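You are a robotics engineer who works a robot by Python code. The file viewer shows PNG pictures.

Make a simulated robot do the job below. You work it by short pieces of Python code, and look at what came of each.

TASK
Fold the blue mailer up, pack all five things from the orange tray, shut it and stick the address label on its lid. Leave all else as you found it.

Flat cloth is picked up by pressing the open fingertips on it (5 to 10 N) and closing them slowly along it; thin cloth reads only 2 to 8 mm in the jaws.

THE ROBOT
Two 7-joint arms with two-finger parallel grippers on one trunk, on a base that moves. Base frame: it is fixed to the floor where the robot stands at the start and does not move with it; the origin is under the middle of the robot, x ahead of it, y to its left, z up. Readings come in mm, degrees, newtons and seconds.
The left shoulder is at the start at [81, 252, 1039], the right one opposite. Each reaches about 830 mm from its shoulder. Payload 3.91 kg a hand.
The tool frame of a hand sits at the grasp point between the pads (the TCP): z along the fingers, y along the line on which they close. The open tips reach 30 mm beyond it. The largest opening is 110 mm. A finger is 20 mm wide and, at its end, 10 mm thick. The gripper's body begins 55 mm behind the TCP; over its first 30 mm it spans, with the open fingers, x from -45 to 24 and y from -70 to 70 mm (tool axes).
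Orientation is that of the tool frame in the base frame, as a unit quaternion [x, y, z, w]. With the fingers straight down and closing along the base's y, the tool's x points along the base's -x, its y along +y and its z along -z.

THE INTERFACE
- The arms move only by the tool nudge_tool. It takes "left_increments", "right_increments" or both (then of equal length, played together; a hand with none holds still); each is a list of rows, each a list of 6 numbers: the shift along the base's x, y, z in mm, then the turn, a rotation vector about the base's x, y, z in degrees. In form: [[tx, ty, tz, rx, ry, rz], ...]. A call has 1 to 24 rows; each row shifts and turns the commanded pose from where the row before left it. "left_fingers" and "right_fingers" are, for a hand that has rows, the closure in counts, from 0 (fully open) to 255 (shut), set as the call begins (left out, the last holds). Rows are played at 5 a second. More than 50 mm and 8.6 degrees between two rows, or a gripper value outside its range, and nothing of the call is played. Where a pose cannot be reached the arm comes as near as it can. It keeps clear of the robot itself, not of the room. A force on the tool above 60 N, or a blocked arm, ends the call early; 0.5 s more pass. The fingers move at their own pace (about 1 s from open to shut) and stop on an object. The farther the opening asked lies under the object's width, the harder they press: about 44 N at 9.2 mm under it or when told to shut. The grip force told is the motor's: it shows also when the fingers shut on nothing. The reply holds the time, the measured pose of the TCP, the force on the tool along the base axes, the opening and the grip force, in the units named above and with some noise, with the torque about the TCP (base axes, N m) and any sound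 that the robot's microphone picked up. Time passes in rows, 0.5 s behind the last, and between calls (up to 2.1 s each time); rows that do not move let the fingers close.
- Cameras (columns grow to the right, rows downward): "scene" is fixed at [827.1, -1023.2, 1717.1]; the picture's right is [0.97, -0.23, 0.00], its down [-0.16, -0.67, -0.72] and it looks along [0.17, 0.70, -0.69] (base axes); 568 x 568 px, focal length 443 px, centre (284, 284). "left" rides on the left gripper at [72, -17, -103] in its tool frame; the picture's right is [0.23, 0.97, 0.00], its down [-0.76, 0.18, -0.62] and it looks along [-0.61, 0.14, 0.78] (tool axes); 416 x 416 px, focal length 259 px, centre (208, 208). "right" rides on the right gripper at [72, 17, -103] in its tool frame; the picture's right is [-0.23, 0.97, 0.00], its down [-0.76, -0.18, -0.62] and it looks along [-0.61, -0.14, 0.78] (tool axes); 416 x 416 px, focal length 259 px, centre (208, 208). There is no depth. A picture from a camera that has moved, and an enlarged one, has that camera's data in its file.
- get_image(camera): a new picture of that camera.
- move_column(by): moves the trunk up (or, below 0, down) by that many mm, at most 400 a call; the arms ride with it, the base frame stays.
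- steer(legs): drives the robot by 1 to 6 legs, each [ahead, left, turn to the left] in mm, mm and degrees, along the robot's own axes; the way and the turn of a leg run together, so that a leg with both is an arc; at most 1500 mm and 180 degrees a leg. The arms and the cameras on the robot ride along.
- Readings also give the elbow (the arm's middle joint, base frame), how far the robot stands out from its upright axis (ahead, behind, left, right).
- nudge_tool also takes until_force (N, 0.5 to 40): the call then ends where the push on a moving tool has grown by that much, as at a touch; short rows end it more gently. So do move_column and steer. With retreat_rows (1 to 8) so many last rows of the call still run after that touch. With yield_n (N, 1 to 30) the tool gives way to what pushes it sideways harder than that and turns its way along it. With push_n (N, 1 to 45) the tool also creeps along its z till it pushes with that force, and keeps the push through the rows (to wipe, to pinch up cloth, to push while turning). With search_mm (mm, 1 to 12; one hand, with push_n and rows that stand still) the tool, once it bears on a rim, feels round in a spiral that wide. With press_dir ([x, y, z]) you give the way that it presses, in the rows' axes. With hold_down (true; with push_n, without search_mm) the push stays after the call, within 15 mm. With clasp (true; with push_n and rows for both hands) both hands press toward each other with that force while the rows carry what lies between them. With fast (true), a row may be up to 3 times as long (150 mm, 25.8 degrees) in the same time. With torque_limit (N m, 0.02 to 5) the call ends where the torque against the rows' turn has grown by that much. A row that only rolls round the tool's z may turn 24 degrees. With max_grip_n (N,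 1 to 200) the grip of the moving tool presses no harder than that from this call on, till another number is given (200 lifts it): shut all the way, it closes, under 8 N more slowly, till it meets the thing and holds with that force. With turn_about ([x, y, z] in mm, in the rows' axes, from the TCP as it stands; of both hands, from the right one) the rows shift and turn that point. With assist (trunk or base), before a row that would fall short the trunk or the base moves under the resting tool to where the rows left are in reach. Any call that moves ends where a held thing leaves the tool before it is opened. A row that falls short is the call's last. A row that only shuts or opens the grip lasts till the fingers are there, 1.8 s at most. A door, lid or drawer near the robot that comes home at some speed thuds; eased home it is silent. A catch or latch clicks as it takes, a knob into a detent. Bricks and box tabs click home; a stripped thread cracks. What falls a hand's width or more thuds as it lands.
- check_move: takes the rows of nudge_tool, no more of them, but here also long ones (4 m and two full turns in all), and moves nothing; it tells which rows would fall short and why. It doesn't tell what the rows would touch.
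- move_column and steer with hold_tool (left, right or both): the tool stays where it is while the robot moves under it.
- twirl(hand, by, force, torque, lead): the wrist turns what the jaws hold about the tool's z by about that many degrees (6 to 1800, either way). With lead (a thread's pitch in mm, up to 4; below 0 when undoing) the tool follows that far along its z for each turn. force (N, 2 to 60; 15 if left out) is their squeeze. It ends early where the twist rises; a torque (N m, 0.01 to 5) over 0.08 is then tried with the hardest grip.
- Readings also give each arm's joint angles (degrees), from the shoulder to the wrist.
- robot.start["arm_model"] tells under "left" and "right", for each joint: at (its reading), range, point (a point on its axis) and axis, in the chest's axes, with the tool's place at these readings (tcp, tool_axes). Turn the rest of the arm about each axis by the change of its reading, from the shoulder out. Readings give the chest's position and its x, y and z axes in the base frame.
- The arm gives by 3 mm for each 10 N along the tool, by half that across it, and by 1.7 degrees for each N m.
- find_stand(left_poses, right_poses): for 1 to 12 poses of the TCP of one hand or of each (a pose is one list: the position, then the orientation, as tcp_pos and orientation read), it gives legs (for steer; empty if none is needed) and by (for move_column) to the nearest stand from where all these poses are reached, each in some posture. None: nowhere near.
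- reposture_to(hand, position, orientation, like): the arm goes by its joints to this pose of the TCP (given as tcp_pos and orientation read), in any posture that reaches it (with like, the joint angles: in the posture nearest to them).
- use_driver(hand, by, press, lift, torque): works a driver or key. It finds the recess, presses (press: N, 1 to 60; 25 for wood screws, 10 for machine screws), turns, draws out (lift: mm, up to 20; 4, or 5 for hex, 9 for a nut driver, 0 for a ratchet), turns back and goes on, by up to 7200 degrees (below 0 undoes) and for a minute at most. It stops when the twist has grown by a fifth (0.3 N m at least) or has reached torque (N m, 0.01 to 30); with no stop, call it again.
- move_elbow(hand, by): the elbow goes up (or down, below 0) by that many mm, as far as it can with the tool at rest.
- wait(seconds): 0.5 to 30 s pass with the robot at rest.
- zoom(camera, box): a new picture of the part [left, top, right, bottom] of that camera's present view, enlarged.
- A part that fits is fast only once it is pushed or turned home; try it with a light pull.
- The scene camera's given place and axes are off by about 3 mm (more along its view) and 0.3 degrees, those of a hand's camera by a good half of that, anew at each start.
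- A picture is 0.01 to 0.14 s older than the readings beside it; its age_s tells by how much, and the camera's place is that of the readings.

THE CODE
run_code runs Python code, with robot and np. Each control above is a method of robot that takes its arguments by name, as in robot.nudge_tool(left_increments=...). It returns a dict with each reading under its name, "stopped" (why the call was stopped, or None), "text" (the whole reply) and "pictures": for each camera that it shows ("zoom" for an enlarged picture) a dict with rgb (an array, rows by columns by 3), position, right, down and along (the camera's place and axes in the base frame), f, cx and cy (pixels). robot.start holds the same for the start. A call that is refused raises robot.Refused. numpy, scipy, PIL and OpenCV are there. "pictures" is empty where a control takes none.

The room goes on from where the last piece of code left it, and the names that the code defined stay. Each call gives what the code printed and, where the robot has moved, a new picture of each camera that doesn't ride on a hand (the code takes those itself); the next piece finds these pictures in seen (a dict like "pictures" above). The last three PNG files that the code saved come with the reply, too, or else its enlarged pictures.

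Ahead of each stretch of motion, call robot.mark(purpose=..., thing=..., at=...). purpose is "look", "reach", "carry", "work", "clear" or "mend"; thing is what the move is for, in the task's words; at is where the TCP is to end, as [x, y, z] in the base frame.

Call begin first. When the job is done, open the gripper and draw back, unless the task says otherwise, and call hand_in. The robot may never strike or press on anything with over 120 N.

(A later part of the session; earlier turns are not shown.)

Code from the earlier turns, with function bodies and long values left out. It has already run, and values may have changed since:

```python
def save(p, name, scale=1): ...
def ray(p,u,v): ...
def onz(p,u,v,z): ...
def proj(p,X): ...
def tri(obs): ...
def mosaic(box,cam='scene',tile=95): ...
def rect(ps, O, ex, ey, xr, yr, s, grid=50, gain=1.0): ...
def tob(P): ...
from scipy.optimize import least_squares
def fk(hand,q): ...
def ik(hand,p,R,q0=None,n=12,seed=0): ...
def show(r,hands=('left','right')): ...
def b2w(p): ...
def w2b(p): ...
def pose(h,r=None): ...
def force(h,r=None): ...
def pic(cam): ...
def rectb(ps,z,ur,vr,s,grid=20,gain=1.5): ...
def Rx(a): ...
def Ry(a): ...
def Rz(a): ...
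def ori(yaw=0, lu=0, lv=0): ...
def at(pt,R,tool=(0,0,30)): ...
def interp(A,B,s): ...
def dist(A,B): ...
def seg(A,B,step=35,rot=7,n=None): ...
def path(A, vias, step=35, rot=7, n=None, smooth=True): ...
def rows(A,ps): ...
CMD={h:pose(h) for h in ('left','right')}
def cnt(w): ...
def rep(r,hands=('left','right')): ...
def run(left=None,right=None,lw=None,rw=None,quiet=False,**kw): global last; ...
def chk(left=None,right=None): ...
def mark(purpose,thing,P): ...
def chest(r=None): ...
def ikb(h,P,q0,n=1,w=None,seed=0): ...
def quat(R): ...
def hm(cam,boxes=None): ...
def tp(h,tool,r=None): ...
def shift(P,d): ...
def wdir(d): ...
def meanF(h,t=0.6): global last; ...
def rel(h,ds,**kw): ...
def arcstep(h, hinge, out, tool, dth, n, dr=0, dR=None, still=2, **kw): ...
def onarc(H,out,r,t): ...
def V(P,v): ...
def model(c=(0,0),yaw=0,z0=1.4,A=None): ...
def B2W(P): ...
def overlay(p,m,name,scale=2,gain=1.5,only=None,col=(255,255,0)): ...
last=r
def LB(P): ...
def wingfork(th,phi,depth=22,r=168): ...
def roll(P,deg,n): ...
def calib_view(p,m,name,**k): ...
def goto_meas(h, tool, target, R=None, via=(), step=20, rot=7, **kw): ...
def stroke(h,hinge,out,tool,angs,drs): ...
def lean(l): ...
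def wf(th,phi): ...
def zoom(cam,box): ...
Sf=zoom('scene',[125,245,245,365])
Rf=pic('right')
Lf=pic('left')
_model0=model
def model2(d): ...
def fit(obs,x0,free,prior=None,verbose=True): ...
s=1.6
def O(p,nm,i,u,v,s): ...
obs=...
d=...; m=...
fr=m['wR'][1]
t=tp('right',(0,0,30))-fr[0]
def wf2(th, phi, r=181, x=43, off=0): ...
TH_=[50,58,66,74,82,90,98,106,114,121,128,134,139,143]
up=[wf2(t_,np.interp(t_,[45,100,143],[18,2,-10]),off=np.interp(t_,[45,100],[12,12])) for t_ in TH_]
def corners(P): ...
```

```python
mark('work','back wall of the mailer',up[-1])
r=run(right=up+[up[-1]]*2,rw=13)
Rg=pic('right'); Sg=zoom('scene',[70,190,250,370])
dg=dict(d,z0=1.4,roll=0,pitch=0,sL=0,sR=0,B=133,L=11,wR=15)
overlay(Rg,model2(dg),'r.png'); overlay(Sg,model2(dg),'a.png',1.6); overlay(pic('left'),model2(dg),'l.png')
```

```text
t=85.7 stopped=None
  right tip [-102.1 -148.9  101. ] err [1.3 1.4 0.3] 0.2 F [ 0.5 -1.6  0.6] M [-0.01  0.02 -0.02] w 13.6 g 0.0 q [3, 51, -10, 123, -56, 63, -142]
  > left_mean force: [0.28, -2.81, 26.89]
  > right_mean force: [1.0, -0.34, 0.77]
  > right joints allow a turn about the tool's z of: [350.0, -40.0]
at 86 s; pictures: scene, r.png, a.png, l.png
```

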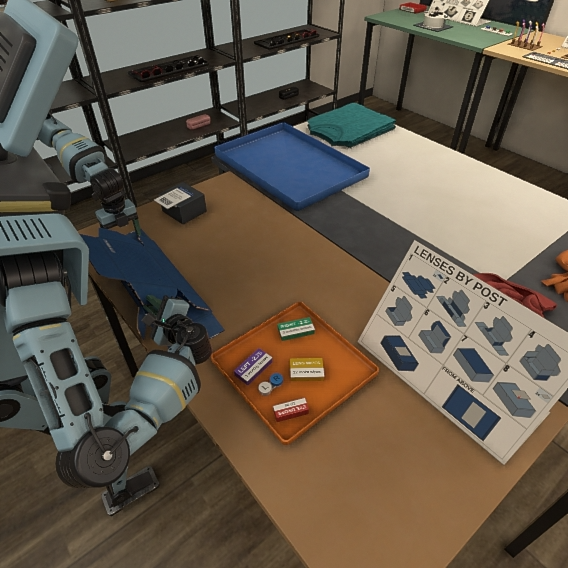

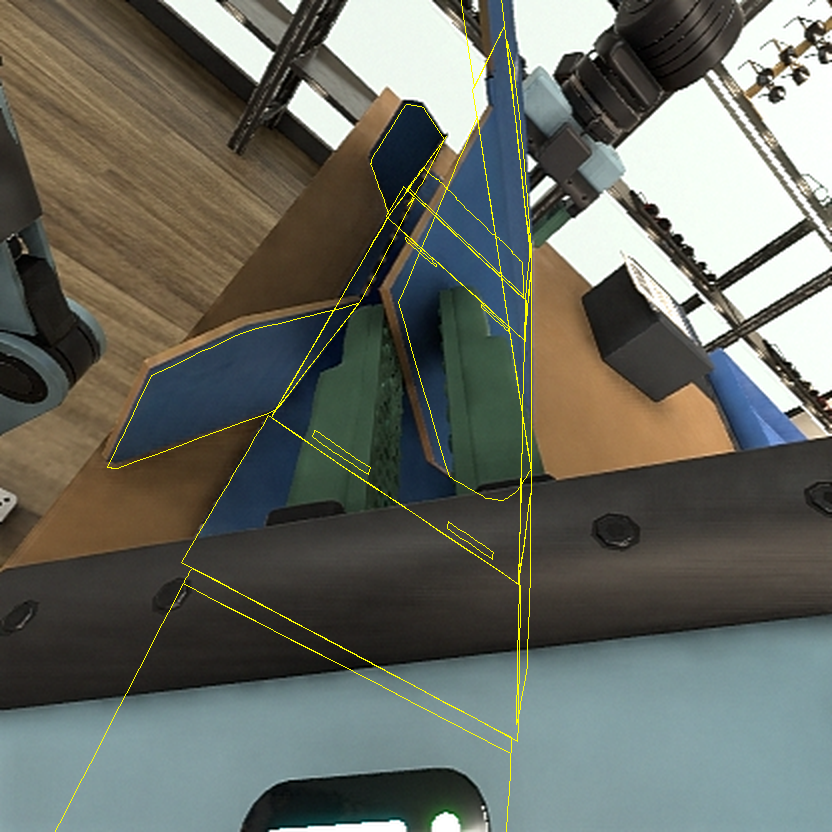

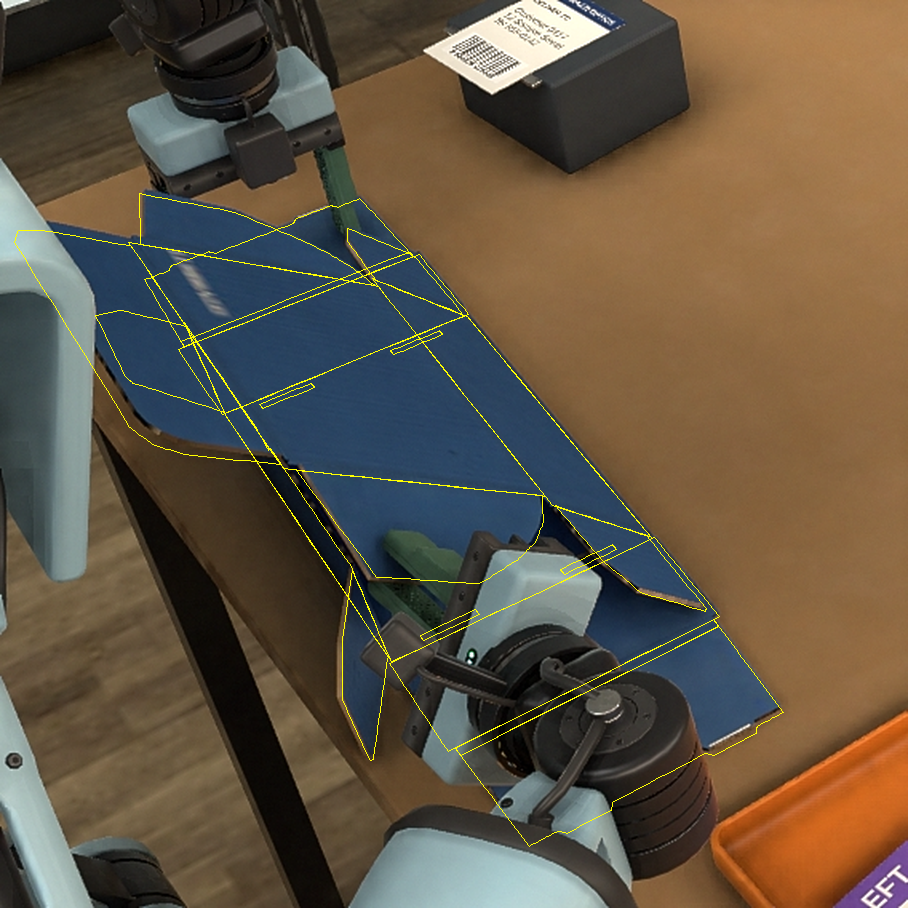

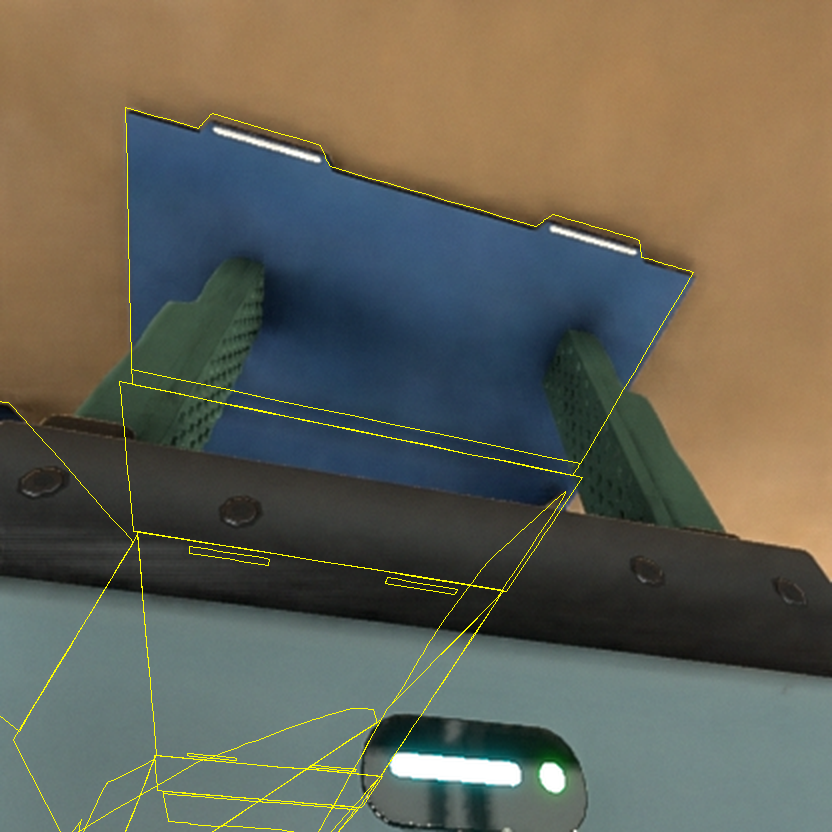

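```python
print(meanF('right',2).round(2)); print(meanF('right',3).round(2))
TH2=[135,127,119,111,103,95,87,80,74]
dn=[wf2(t_,np.interp(t_,[74,100,143],[6,2,-10]),off=12) for t_ in TH2]
mark('work','back wall of the mailer',dn[-1])
r=run(right=dn+[dn[-1]]*3)
Rh=pic('right'); Sh=zoom('scene',[90,130,310,350])
dh=dict(dg,B=74,L=1,wR=12)
overlay(Rh,model2(dh),'r.png'); overlay(Sh,model2(dh),'a.png',1.6)
```

```text
[ 0.49 -0.87  0.72]
[ 0.43 -0.75  0.82]
t=93.3 stopped=None
  right tip [  89.5 -155.8  180.4] err [ 2.8 -0.5  1.6] 0.2 F [ 0.2 -0.1 -0.3] M [ 0.03 -0.   -0.02] w 13.6 g 0.1 q [41, 52, -30, 104, -41, 54, -69]
  > left_mean force: [-0.21, -3.25, 28.82]
  > right_mean force: [0.24, 0.14, -0.14]
  > right joints allow a turn about the tool's z of: [300.0, -120.0]
at 93 s; pictures: scene, r.png, a.png
```

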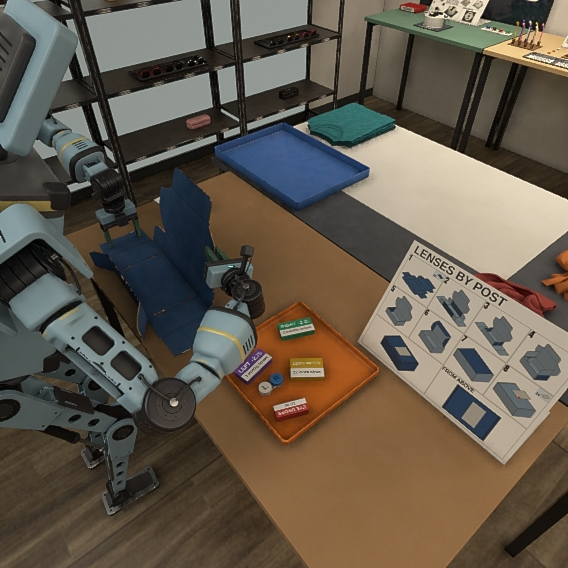

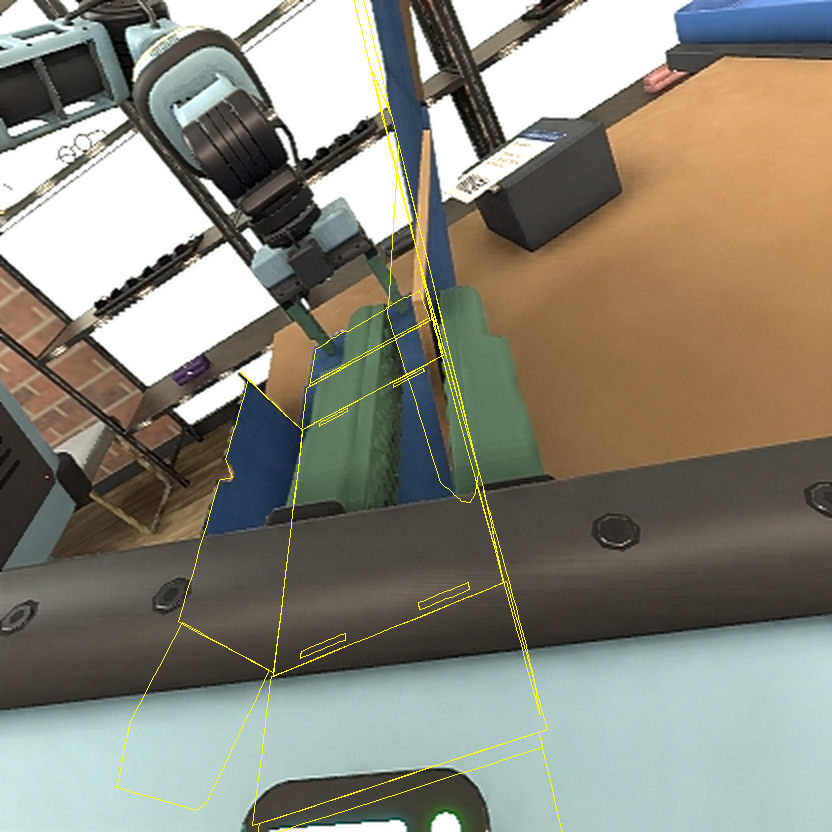

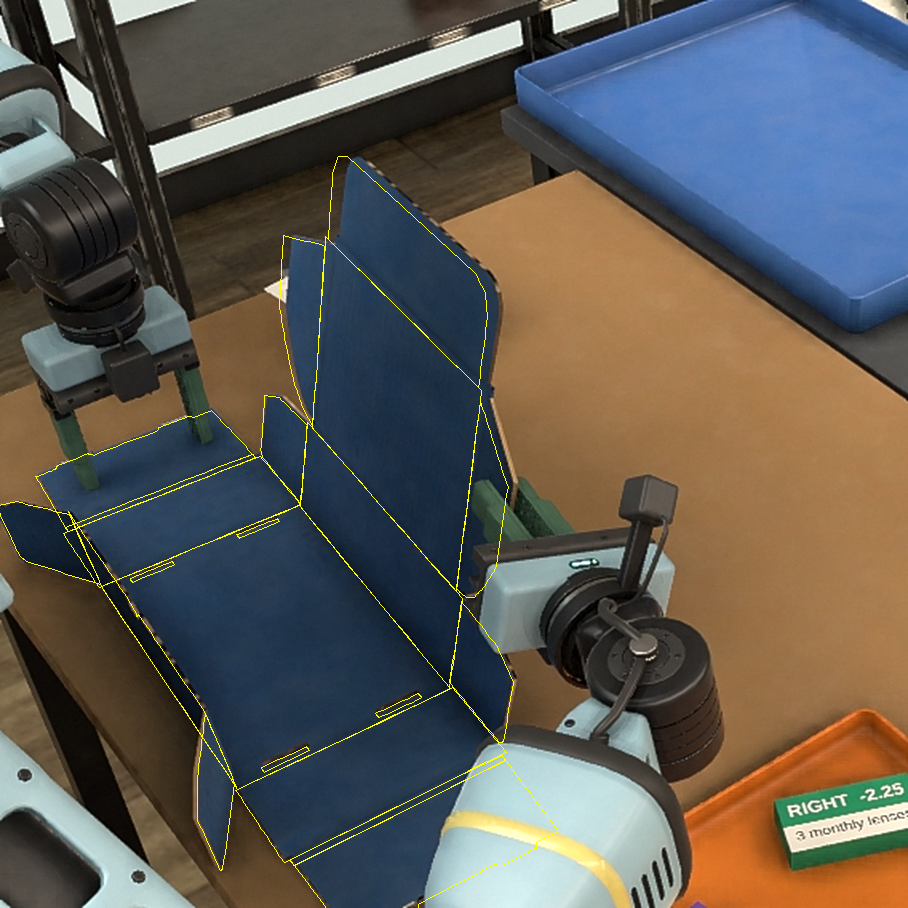

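```python
def handboxes(h,w):
    g=w/2+1.75; cy=17 if h=='right' else -17; B={}
    for s in (1,-1):
        def yy(a,b): return sorted([s*a,s*b])
        B['tip%+d'%s]=([-10.5,10.5],yy(g,g+10),[0,30]); B['fin%+d'%s]=([-11.5,11.5],yy(g,g+15),[-42,0]); B['mnt%+d'%s]=([-13,13],yy(g+2,g+21),[-56,-42])
    B['body']=([-26,24],[-70,70],[-108,-55]); B['ebox']=([-46,-24],[-30,30],[-115,-55])
    B['flange']=([-42,42],[-42,42],[-150,-105]); B['wrist']=([-52,52],[-52,52],[-242,-140])
    B['cam']=([62,100],[cy-19,cy+19],[-132,-92]); B['brk']=([40,70],[-10,10+0],[-140,-112])
    return B
from matplotlib.path import Path as MP
def samples(m,st=4):
    out={}
    for nm,(P,fr) in m.items():
        if nm.startswith('slot'): continue
        q=np.c_[(P-fr[0])@fr[1],(P-fr[0])@fr[2]]
        g=np.mgrid[q[:,0].min():q[:,0].max():st,q[:,1].min():q[:,1].max():st].reshape(2,-1).T
        g=g[MP(q).contains_points(g)]
        e=np.concatenate([np.linspace(a,b,max(2,int(np.linalg.norm(b-a)/2))) for a,b in zip(q,np.roll(q,-1,0))])
        g=np.r_[g,e]; out[nm]=fr[0]+g[:,:1]*fr[1]+g[:,1:]*fr[2]
    return out
def clear(h,P,w,m,thr=10,skip=()):
    S=samples(m); res=[]
    for bn,b in handboxes(h,w).items():
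        b=np.array(b,float); c=b.mean(1); hw=(b[:,1]-b[:,0])/2
        for nm,X in S.items():
            if nm in skip: continue
            q=np.abs((X-P[0])@P[1]-c)-hw; dd=(np.linalg.norm(np.maximum(q,0),axis=1)+np.minimum(q.max(1),0)).min()-1.4
            if dd<thr: res.append((round(float(dd),1),bn,nm))
        cs=P[0]+np.array([[x,y,z] for x in b[0] for y in b[1] for z in b[2]])@P[1].T
        if cs[:,2].min()<thr: res.append((round(float(cs[:,2].min()),1),bn,'table'))
    return sorted(res)[:6]
Pout=wf2(70,12,x=80,off=10)
mark('clear','lid wing of the mailer',Pout)
r=run(right=seg(CMD['right'],Pout,n=3))
r_=robot.wait(seconds=0.5); last=r_
Ri=pic('right'); Si=zoom('scene',[90,130,310,350])
di=dict(dg,B=66,L=0,wR=8)
overlay(Ri,model2(di),'r.png'); overlay(Si,model2(di),'a.png',1.6)
```

```text
Traceback (most recent call last):
  File "code52", line 11, in <module>
    from matplotlib.path import Path as MP
ModuleNotFoundError: No module named 'matplotlib'
at 93 s; pictures: none, as the robot has not moved
```

```python
def samples(m,st=4):
    out={}
    for nm,(P,fr) in m.items():
        if nm.startswith('slot'): continue
        q=np.c_[(P-fr[0])@fr[1],(P-fr[0])@fr[2]]
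        g=np.mgrid[q[:,0].min():q[:,0].max():st,q[:,1].min():q[:,1].max():st].reshape(2,-1).T
        ins=np.zeros(len(g),bool)
        for a,b in zip(q,np.roll(q,-1,0)):
            c=((a[1]>g[:,1])!=(b[1]>g[:,1]))&(g[:,0]<(b[0]-a[0])*(g[:,1]-a[1])/(b[1]-a[1]+1e-12)+a[0]); ins^=c
        e=np.concatenate([np.linspace(a,b,max(2,int(np.linalg.norm(b-a)/2))) for a,b in zip(q,np.roll(q,-1,0))])
        g=np.r_[g[ins],e]; out[nm]=fr[0]+g[:,:1]*fr[1]+g[:,1:]*fr[2]
    return out
def clear(h,P,w,m,thr=10,skip=()):
    S=samples(m); res=[]
    for bn,b in handboxes(h,w).items():
        b=np.array(b,float); c=b.mean(1); hw=(b[:,1]-b[:,0])/2
        for nm,X in S.items():
            if nm in skip: continue
            q=np.abs((X-P[0])@P[1]-c)-hw; dd=(np.linalg.norm(np.maximum(q,0),axis=1)+np.minimum(q.max(1),0)).min()-1.4
            if dd<thr: res.append((round(float(dd),1),bn,nm))
        cs=P[0]+np.array([[x,y,z] for x in b[0] for y in b[1] for z in b[2]])@P[1].T
        if cs[:,2].min()<thr: res.append((round(float(cs[:,2].min()),1),bn,'table'))
    return sorted(res)[:6]
Pout=wf2(70,12,x=80,off=10)
mark('clear','lid wing of the mailer',Pout)
r=run(right=seg(CMD['right'],Pout,n=3))
Ri=pic('right'); Si=zoom('scene',[90,130,310,350])
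di=dict(dg,B=66,L=0,wR=8)
overlay(Ri,model2(di),'r.png'); overlay(Si,model2(di),'a.png',1.6)
```

```text
t=95.0 stopped=None
  right tip [ 101.3 -192.7  177.7] err [ 1.6 -0.1  2.8] 0.4 F [-0.4 -0.4  0.4] M [-0.02  0.01  0.03] w 13.5 g 0.1 q [38, 56, -28, 104, -39, 51, -66]
  > right joints allow a turn about the tool's z of: [300.0, -120.0]
at 95 s; pictures: scene, r.png, a.png
```

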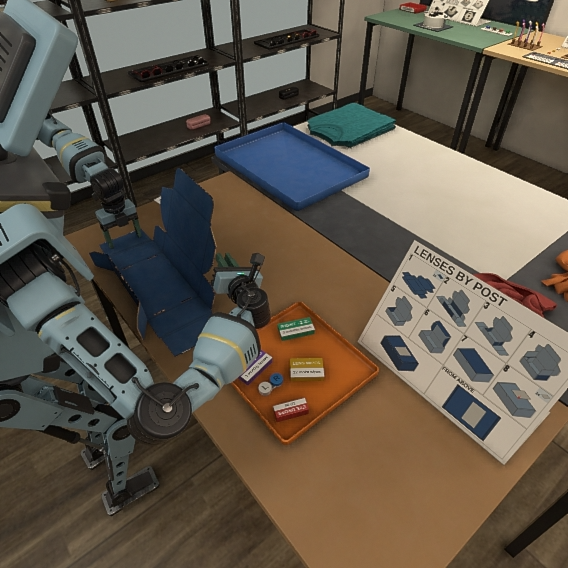

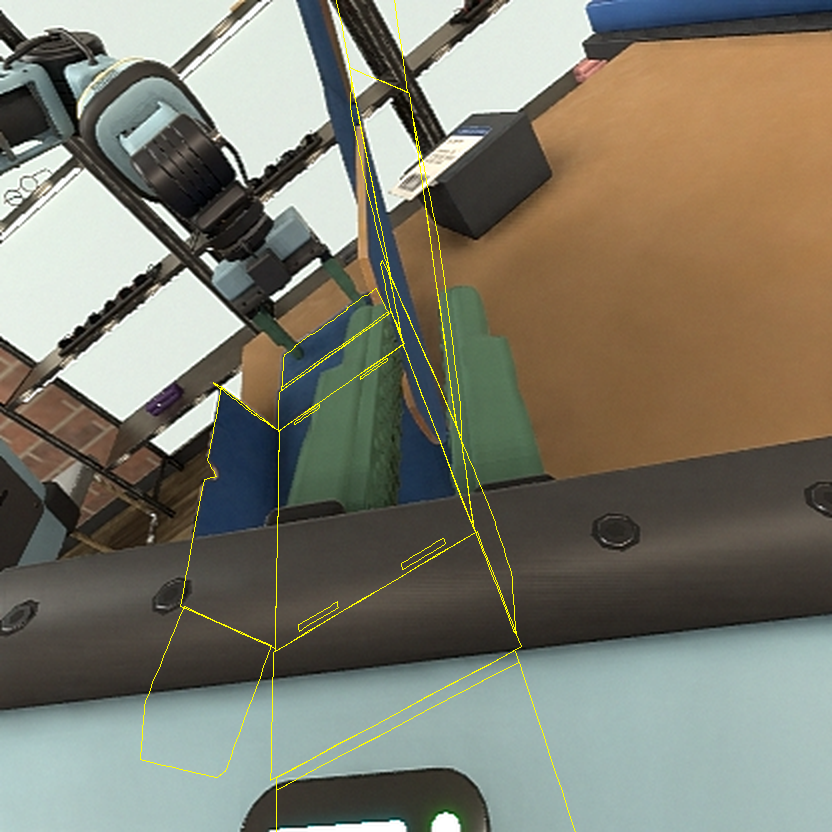

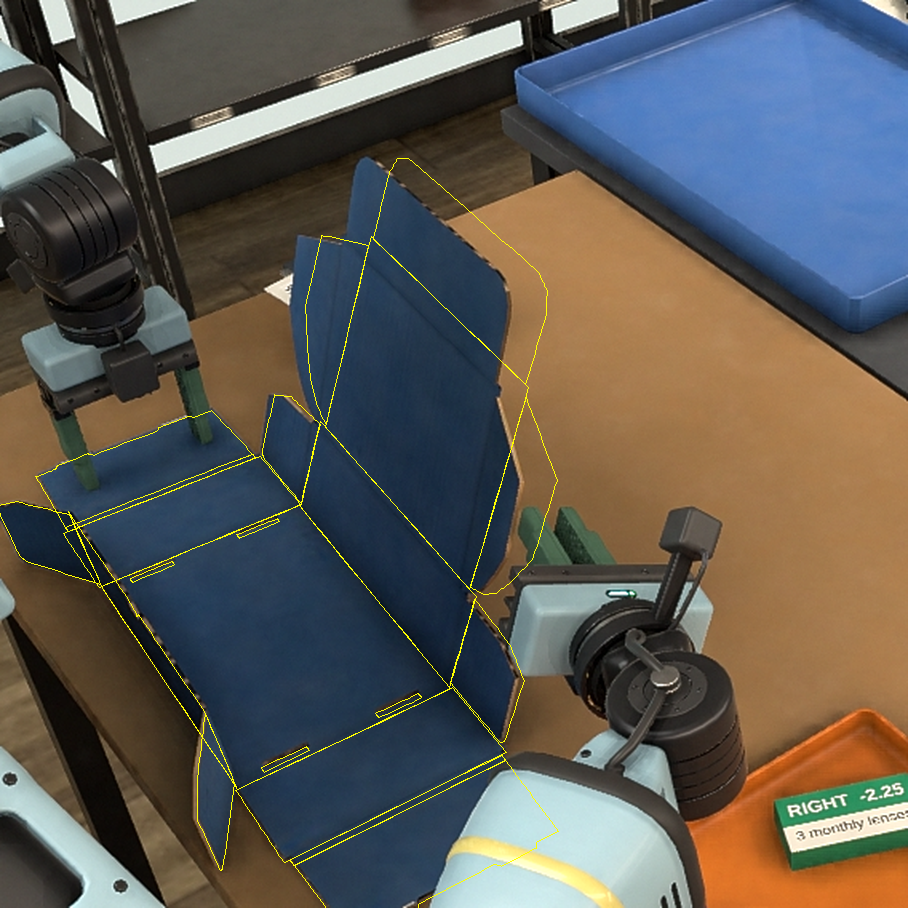

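```python
D=dict(cu=-27,cv=3.7,yaw=-1.5,z0=1.4,F=86,B=70,L=2,wR=8,eFL=-30,eFR=-30)
def gap(h,P,w,X,names=('tip+1','tip-1','fin+1','fin-1')):
    B=handboxes(h,w); best=1e9
    for bn in names:
        b=np.array(B[bn],float); c=b.mean(1); hw=(b[:,1]-b[:,0])/2
        q=np.abs((X-P[0])@P[1]-c)-hw; best=min(best,(np.linalg.norm(np.maximum(q,0),axis=1)+np.minimum(q.max(1),0)).min())
    return best-1.4
def touch_pose(h,R,w,d,part,x,y,extra=0,tool=(0,0,30),side=-1,names=('tip+1','tip-1','fin+1','fin-1')):
    # tool point over (x,y) of the part's frame, backed off on its outer side till the fingers just touch
    m=model2(d); fr=m[part][1]; X=samples({part:m[part]},2)[part]
    p=fr[0]+x*fr[1]+y*fr[2]; o=70.
    for _ in range(40):
        g=gap(h,at(p+side*o*fr[3],R,tool),w,X,names)
        if g<0.15: break
        o-=g
    return at(p+side*(o+extra)*fr[3],R,tool),m
def earpath(h,part,psis,Rs,rho=52,hh=22,dmod=None,pre=8,w=0):
    sg={'eBR':1,'eBL':-1,'eFR':-1,'eFL':1}[part]; out=[]
    for i,(ps_,R) in enumerate(zip(psis,Rs)):
        d=dict(D,**{part:ps_}); 
        if dmod: d.update(dmod(ps_))
        P,m=touch_pose(h,R,w,d,part,rho,sg*hh,extra=pre if i==0 else 0)
        out.append(P); print(ps_,(P[0]+30*P[1][:,2]).round(),clear(h,P,w,m,thr=9,skip=(part,)))
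    return out
Y=Rz(-1.5)
psis=[0,15,35,55,75,95,115,135,152]
Rs=[Y@ori(-90,lu,lv) for lu,lv in zip([16,14,10,6,2,-2,-4,-5,-5],[-42,-42,-40,-37,-34,-30,-26,-22,-20])]
EB=earpath('right','eBR',psis,Rs,dmod=lambda p:dict(B=70+7*np.cos(np.radians(p))))
psis2=[-30,-10,15,40,65,90,115,135,152]
Rs2=[Y@ori(-90,lu,lv) for lu,lv in zip([-8,-8,-6,-3,0,3,5,6,6],[-20,-20,-20,-20,-20,-20,-18,-16,-15])]
D['eBR']=85
EF=earpath('right','eFR',psis2,Rs2,dmod=lambda p:dict(F=86+7*np.cos(np.radians(p))))
D['eBR']=0
chk(right=[shift(EB[0],[0,-35,50])]+EB+[shift(EB[-1],[-15,-60,40]),shift(EF[0],[0,-30,70])]+EF)
```

```text
0 [  77. -173.   17.] [(7.9, 'tip+1', 'table')]
15 [  54. -174.   22.] [(4.6, 'cam', 'wR')]
35 [  37. -171.   27.] [(-6.5, 'cam', 'wR')]
55 [  22. -161.   32.] []
75 [  11. -145.   37.] [(5.1, 'body', 'wR')]
95 [   7. -125.   41.] [(7.5, 'body', 'wR')]
115 [  10. -109.   42.] []
135 [ 17. -92.  41.] []
152 [ 28. -80.  37.] [(7.8, 'body', 'wR')]
-30 [-162. -144.   25.] []
-10 [-135. -163.   25.] []
15 [-111. -170.   23.] []
40 [ -89. -167.   23.] []
65 [ -70. -153.   24.] []
90 [ -60. -128.   27.] []
115 [ -59. -108.   30.] []
135 [-65. -91.  31.] []
152 [-75. -78.  30.] []
right hand would fall short: row 12, 13, 14, 15 (row 12: joint 4 at its end (1 is at the shoulder); short by 115.0 mm and 3.0 degrees; another posture of the arm reaches the last pose; with assist the robot looks for a place from which the rows are in reach)
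at 95 s; pictures: scene
```

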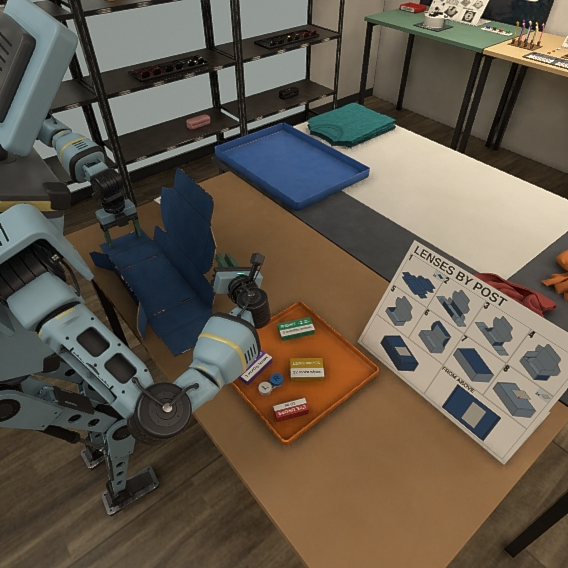

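```python
Rs=[Y@ori(-90,lu,lv) for lu,lv in zip([16,10,2,-3,-6,-8,-8,-8,-8],[-48,-48,-47,-44,-40,-35,-30,-25,-22])]
EB=earpath('right','eBR',psis,Rs,hh=25,dmod=lambda p:dict(B=70+7*np.cos(np.radians(p))))
Rs2=[Y@ori(-90,lu,lv) for lu,lv in zip([8,6,6,6,6,6,8,8,8],[2,0,-3,-6,-9,-10,-10,-10,-10])]
D['eBR']=85
EF=earpath('right','eFR',psis2,Rs2,rho=50,dmod=lambda p:dict(F=86+7*np.cos(np.radians(p))))
via=[at([-8,-150,40],Y@ori(-90,-4,-18)),at([-70,-200,30],Y@ori(-90,8,-8)),at([-140,-215,25],Y@ori(-90,16,0)),at([-178,-190,24],Y@ori(-90,16,3))]
for P in via: print(clear('right',P,0,model2(D)))
D['eBR']=0
chk(right=[shift(EB[0],[0,-35,50])]+EB+via+EF)
```

```text
0 [  77. -173.   20.] []
15 [  55. -174.   25.] []
35 [  38. -171.   30.] []
55 [  23. -161.   35.] []
75 [  12. -145.   40.] []
95 [   9. -124.   43.] []
115 [  11. -108.   45.] []
135 [ 19. -92.  44.] []
152 [ 29. -79.  40.] []
-30 [-163. -141.   25.] []
-10 [-140. -160.   25.] []
15 [-119. -170.   24.] []
40 [ -95. -168.   23.] []
65 [ -73. -153.   24.] []
90 [ -62. -129.   27.] []
115 [ -61. -110.   30.] []
135 [-66. -93.  30.] []
152 [-76. -80.  30.] []
[]
[]
[]
[(-3.3, 'fin+1', 'eFR'), (4.5, 'tip+1', 'eFR')]
every row is in reach
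at 95 s; pictures: scene
```

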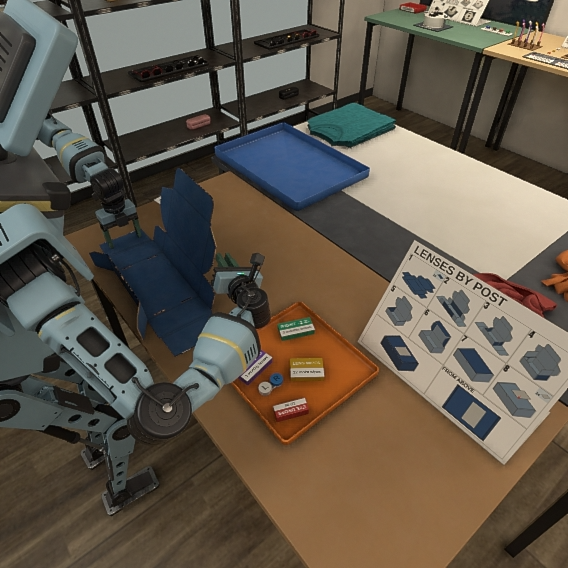

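```python
def clearpath(h,ps,w,m,thr=5,skip=()):
    for i,P in enumerate(ps):
        c=clear(h,P,w,m,thr,skip)
        if c: print('row',i,(P[0]+30*P[1][:,2]).round(),c)
ap=path(CMD['right'],[at([98,-212,100],Y@ori(-90,14,-58)),at([88,-200,40],EB[0][1]),EB[0]],step=28,rot=8)
clearpath('right',ap,0,model2(D)); print(len(ap))
mark('work','right back ear of the mailer',EB[-1])
r=run(right=ap+EB[1:]+[EB[-1]]*2,rw=0)
Rj=pic('right'); Sj=zoom('scene',[110,200,250,340])
dj=dict(D,B=64,eBR=152); overlay(Rj,model2(dj),'r.png'); overlay(Sj,model2(dj),'a.png',1.6)
```

```text
row 8 [  77. -173.   20.] [(1.7, 'fin-1', 'eBR')]
9
t=98.9 stopped=None
  right tip [ 32.6 -78.3  41.2] err [3.  1.  1.6] 0.4 F [-0.7 -0.6  1.4] M [ 0.02 -0.03  0.03] w 0.2 g 33.4 q [63, 38, -62, 124, -126, 81, -15]
  > left_mean force: [0.16, -3.75, 29.08]
  > right_mean force: [0.19, -0.66, 0.31]
  > right joints allow a turn about the tool's z of: [230.0, -170.0]
at 99 s; pictures: scene, r.png, a.png
```

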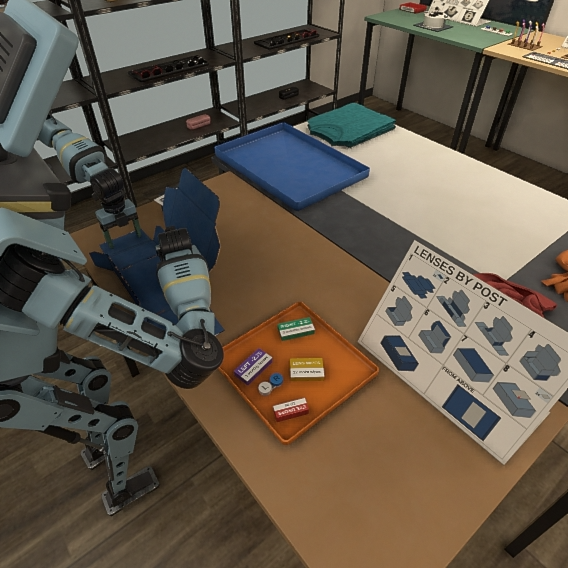

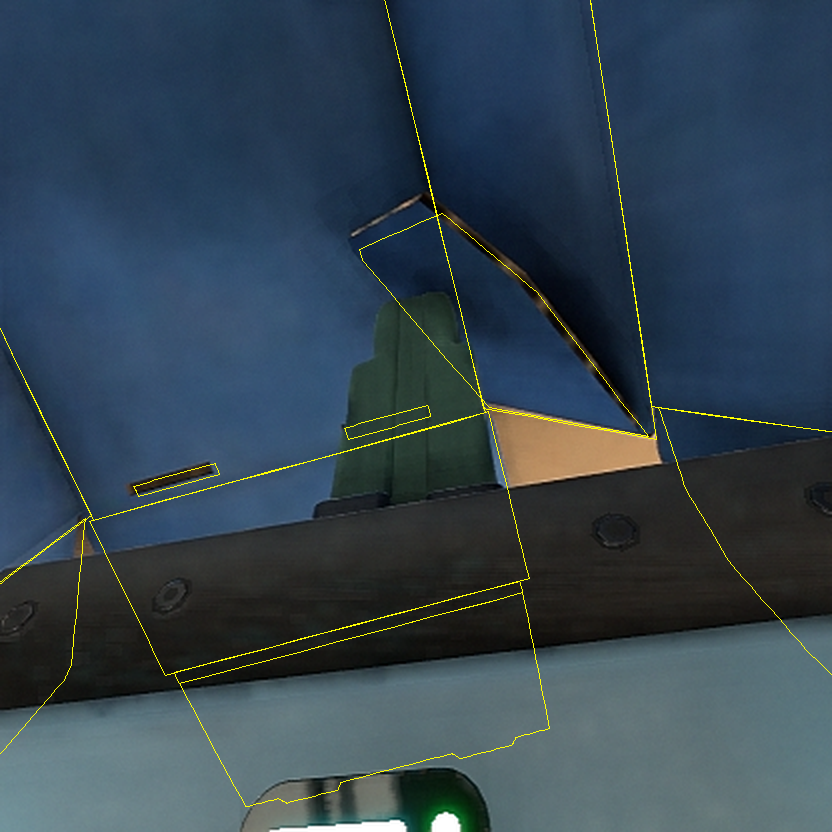

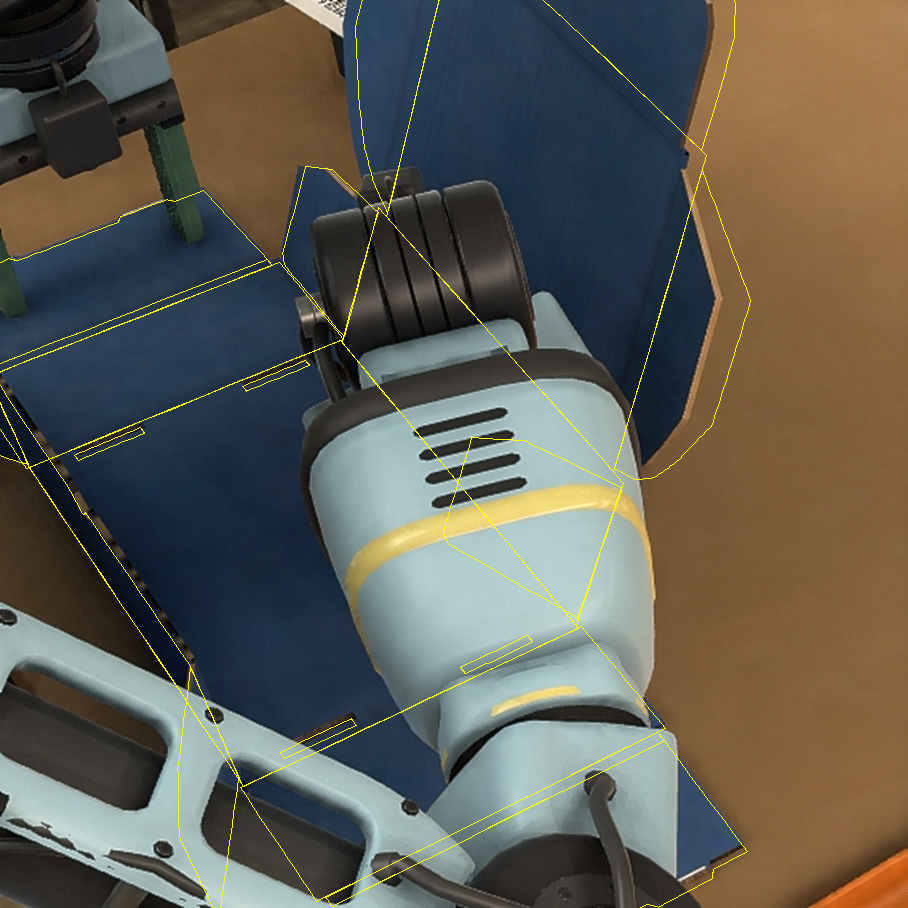

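```python
D['eBR']=85
via=[at([8,-108,44],Y@ori(-90,-5,-20)),at([-12,-152,40],Y@ori(-90,0,-16)),at([-70,-200,30],Y@ori(-90,8,-8)),at([-140,-222,25],Y@ori(-90,15,0)),at([-190,-198,24],Y@ori(-90,15,3)),at([-182,-160,24],Y@ori(-90,11,3))]
ap=path(CMD['right'],via,step=30,rot=8); clearpath('right',ap,0,model2(D)); print(len(ap))
chk(right=ap+EF)
mark('reach','right front ear of the mailer',via[-1])
r=run(right=ap)
Rk=pic('right'); Sk=zoom('scene',[110,200,250,340])
overlay(Rk,model2(D),'r.png'); overlay(Sk,model2(D),'a.png',1.6)
```

```text
row 0 [  12. -103.   43.] [(-7.1, 'fin+1', 'eBR'), (-5.4, 'fin-1', 'eBR'), (-1.1, 'tip+1', 'eBR'), (0.4, 'tip-1', 'eBR')]
row 1 [  -1. -129.   42.] [(-5.1, 'tip-1', 'eBR'), (-4.2, 'tip+1', 'eBR'), (0.8, 'fin-1', 'eBR'), (1.1, 'fin+1', 'eBR')]
11
right hand would fall short: row 9, 10 (row 9: joint 4 at its end (1 is at the shoulder); short by 4.0 mm and 0.0 degrees; another posture of the arm reaches the last pose; with assist the robot looks for a place from which the rows are in reach)
t=101.2 stopped=None
  right tip [-167.5 -206.7   24.5] err [ 16.6 -47.4  -0. ] 4.3 F [-0.7 -0.5  0.2] M [0.   0.01 0.  ] w 0.2 g 33.1 q [58, 53, -70, 144, -114, 102, -4]
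  > right hand out of reach, approached as far as the arm can: row 10 (row 10: joint 4 at its end (1 is at the shoulder); short by 27.0 mm and 2.0 degrees)
  > right joints allow a turn about the tool's z of: [180.0, -170.0]
at 101 s; pictures: scene, r.png, a.png
```

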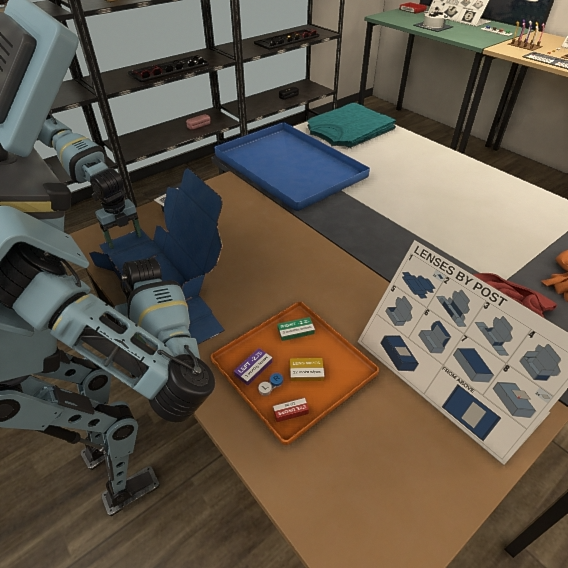

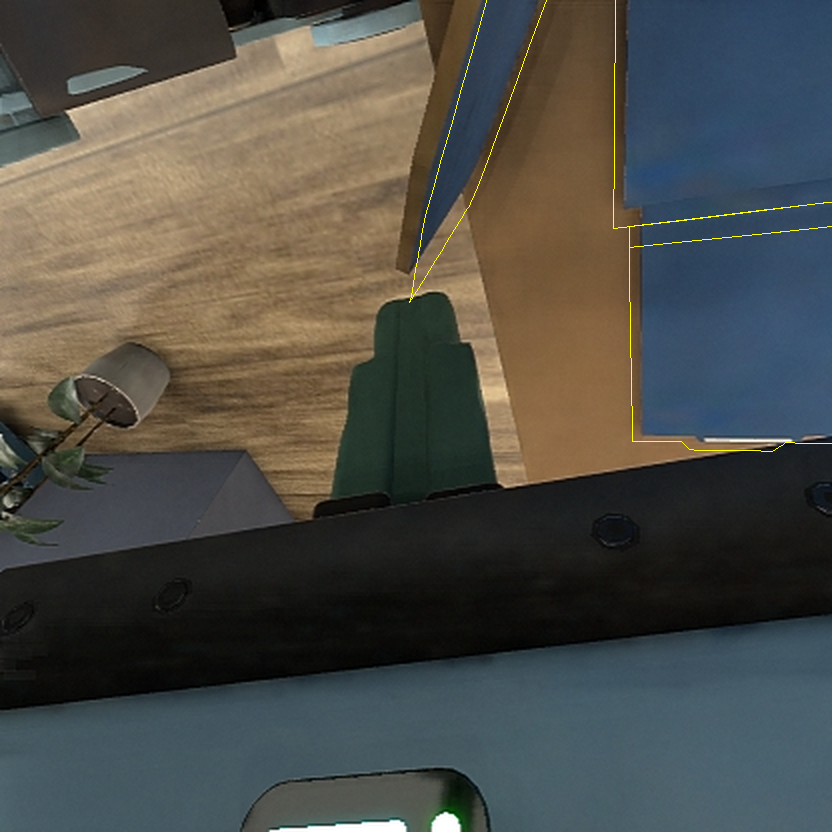

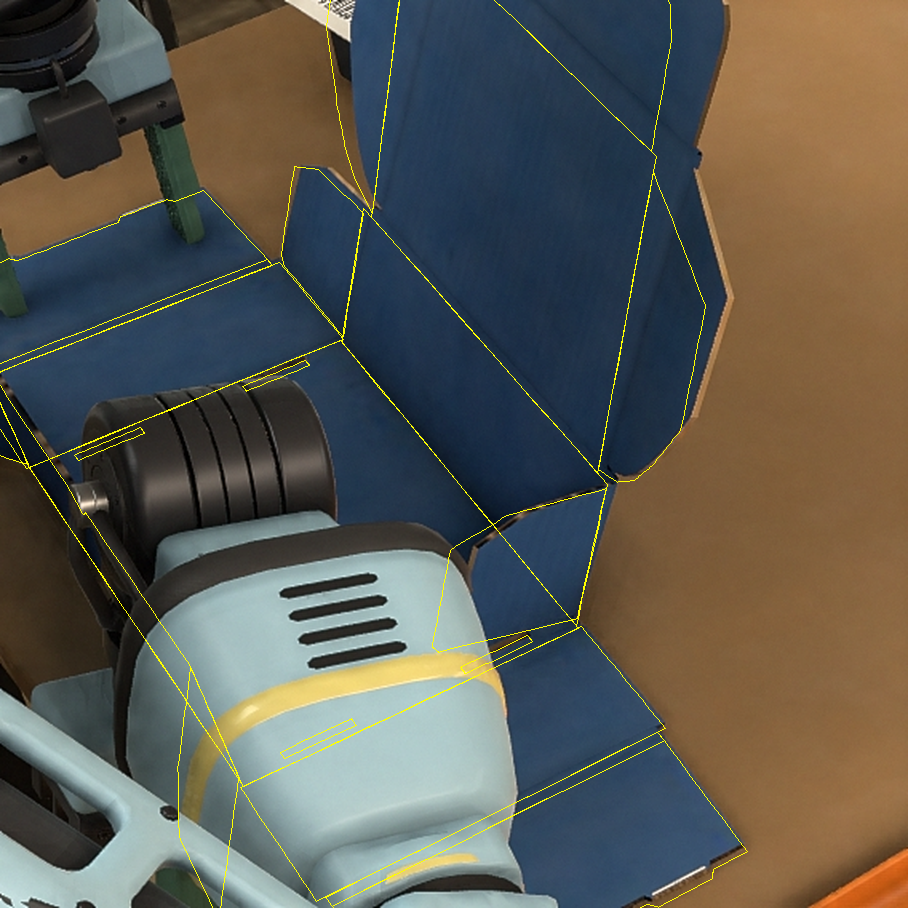

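```python
robot.mark(purpose='mend',thing='right front ear of the mailer',at=[float(x) for x in np.round(last['right_tcp_pos'])])
r=robot.move_column(by=62,hold_tool='both'); last=r
CMD['right']=pose('right'); rep(r); print(w2b(r['chest position']),r['trunk travel left (down, up)'])
def ok(left=None,right=None):
    P={h:list(p) for h,p in (('left',left),('right',right)) if p is not None}
    n=max(len(p) for p in P.values()); idx=np.unique(np.linspace(0,n-1,min(n,24)).round().astype(int)); a={}
    for h in P:
        P[h]+= [P[h][-1]]*(n-len(P[h])); a[h+'_increments']=rows(CMD[h],[P[h][i] for i in idx])
    t=robot.check_move(**a)['text']; good='every row is in reach' in t
    if not good: print(t)
    return good
D.update(B=66.5,L=1,eBR=80,eFR=-32)
psis2=[-32,-12,12,38,64,90,115,136,155]
EF=earpath('right','eFR',psis2,Rs2,rho=50,pre=6,dmod=lambda p:dict(F=86+7*np.cos(np.radians(p))))
ap=path(CMD['right'],[at([-188,-190,24],Y@ori(-90,11,2)),at([-178,-158,24],Y@ori(-90,8,2)),EF[0]],step=25,rot=8); clearpath('right',ap,0,model2(D))
print(ok(right=ap+EF[1:]))
```

```text
t=102.9 stopped=None
  left tip [-16.2 248.8   3.4] err [ 0.1  0.2 -0.1] 0.1 F [-1.8 -2.6 30.9] M [-0.1   0.17  0.03] w 84.3 g 0.0 q [91, 48, -123, 113, 66, -58, -16]
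  right tip [-167.8 -206.7   24.1] err [0. 0. 0.] 0.0 F [-0.1 -0.6 -0.2] M [-0.04 -0.01 -0.02] w 0.2 g 32.7 q [48, 51, -78, 129, -119, 92, -13]
[-370.11921149   -2.02839059  453.9       ] [-503.0, 11.0]
-32 [-162. -140.   25.] []
-12 [-142. -159.   25.] []
12 [-121. -169.   24.] []
38 [ -97. -169.   23.] []
64 [ -73. -153.   24.] []
90 [ -62. -129.   27.] []
115 [ -61. -110.   30.] []
136 [-67. -92.  30.] []
155 [-78. -78.  29.] []
row 0 [-182. -194.   24.] [(3.2, 'fin+1', 'eFR')]
row 1 [-183. -175.   24.] [(4.4, 'fin+1', 'eFR')]
row 2 [-175. -156.   24.] [(3.0, 'fin+1', 'eFR')]
row 3 [-162. -140.   25.] [(0.0, 'fin+1', 'eFR')]
True
at 103 s; pictures: scene
```

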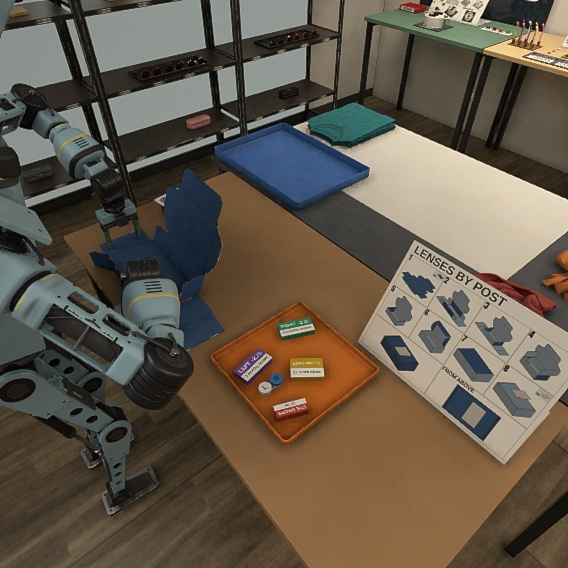

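```python
mark('work','right front ear of the mailer',EF[-1])
r=run(right=ap+EF[1:]+[EF[-1]]*3)
Rl=pic('right'); overlay(Rl,model2(dict(D,F=80,eFR=155)),'r.png')
D['eFR']=82
RS=ori(0,0,-35)
via=[at([-58,-108,32],Y@ori(-88,8,-10)),at([-48,-160,34],Y@ori(-72,6,-12)),at([-25,-250,45],ori(-30,2,-24)),at([-5,-305,45],RS)]
ret=path(CMD['right'],via,step=28,rot=8.4); clearpath('right',ret[3:],0,model2(D)); print(len(ret))
if ok(right=ret):
    mark('reach','right side wall of the mailer',via[-1])
    r=run(right=ret)
Rm=pic('right'); Sm=zoom('scene',[90,200,250,360])
overlay(Rm,model2(D),'r2.png'); overlay(Sm,model2(D),'a.png',1.6)
```

```text
t=106.0 stopped=None
  right tip [-78.2 -78.3  29.5] err [-0.4 -0.6  0.2] 0.5 F [ 1.  -1.2 -0.6] M [-0.05 -0.01  0.02] w 0.2 g 32.8 q [52, 33, -75, 116, -121, 87, -13]
  > left_mean force: [-1.62, 1.16, 27.18]
  > right_mean force: [0.52, -0.52, -0.4]
  > right joints allow a turn about the tool's z of: [210.0, -170.0]
13
t=109.1 stopped=None
  right tip [  -2.6 -306.2   45.2] err [ 2.2 -1.4  0. ] 0.6 F [0.1 0.3 0.8] M [-0.01  0.06  0.03] w 0.2 g 32.6 q [46, 70, -65, 101, -75, 55, -166]
  > right joints allow a turn about the tool's z of: [340.0, 0.0]
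at 109 s; pictures: scene, r.png, r2.png, a.png
```

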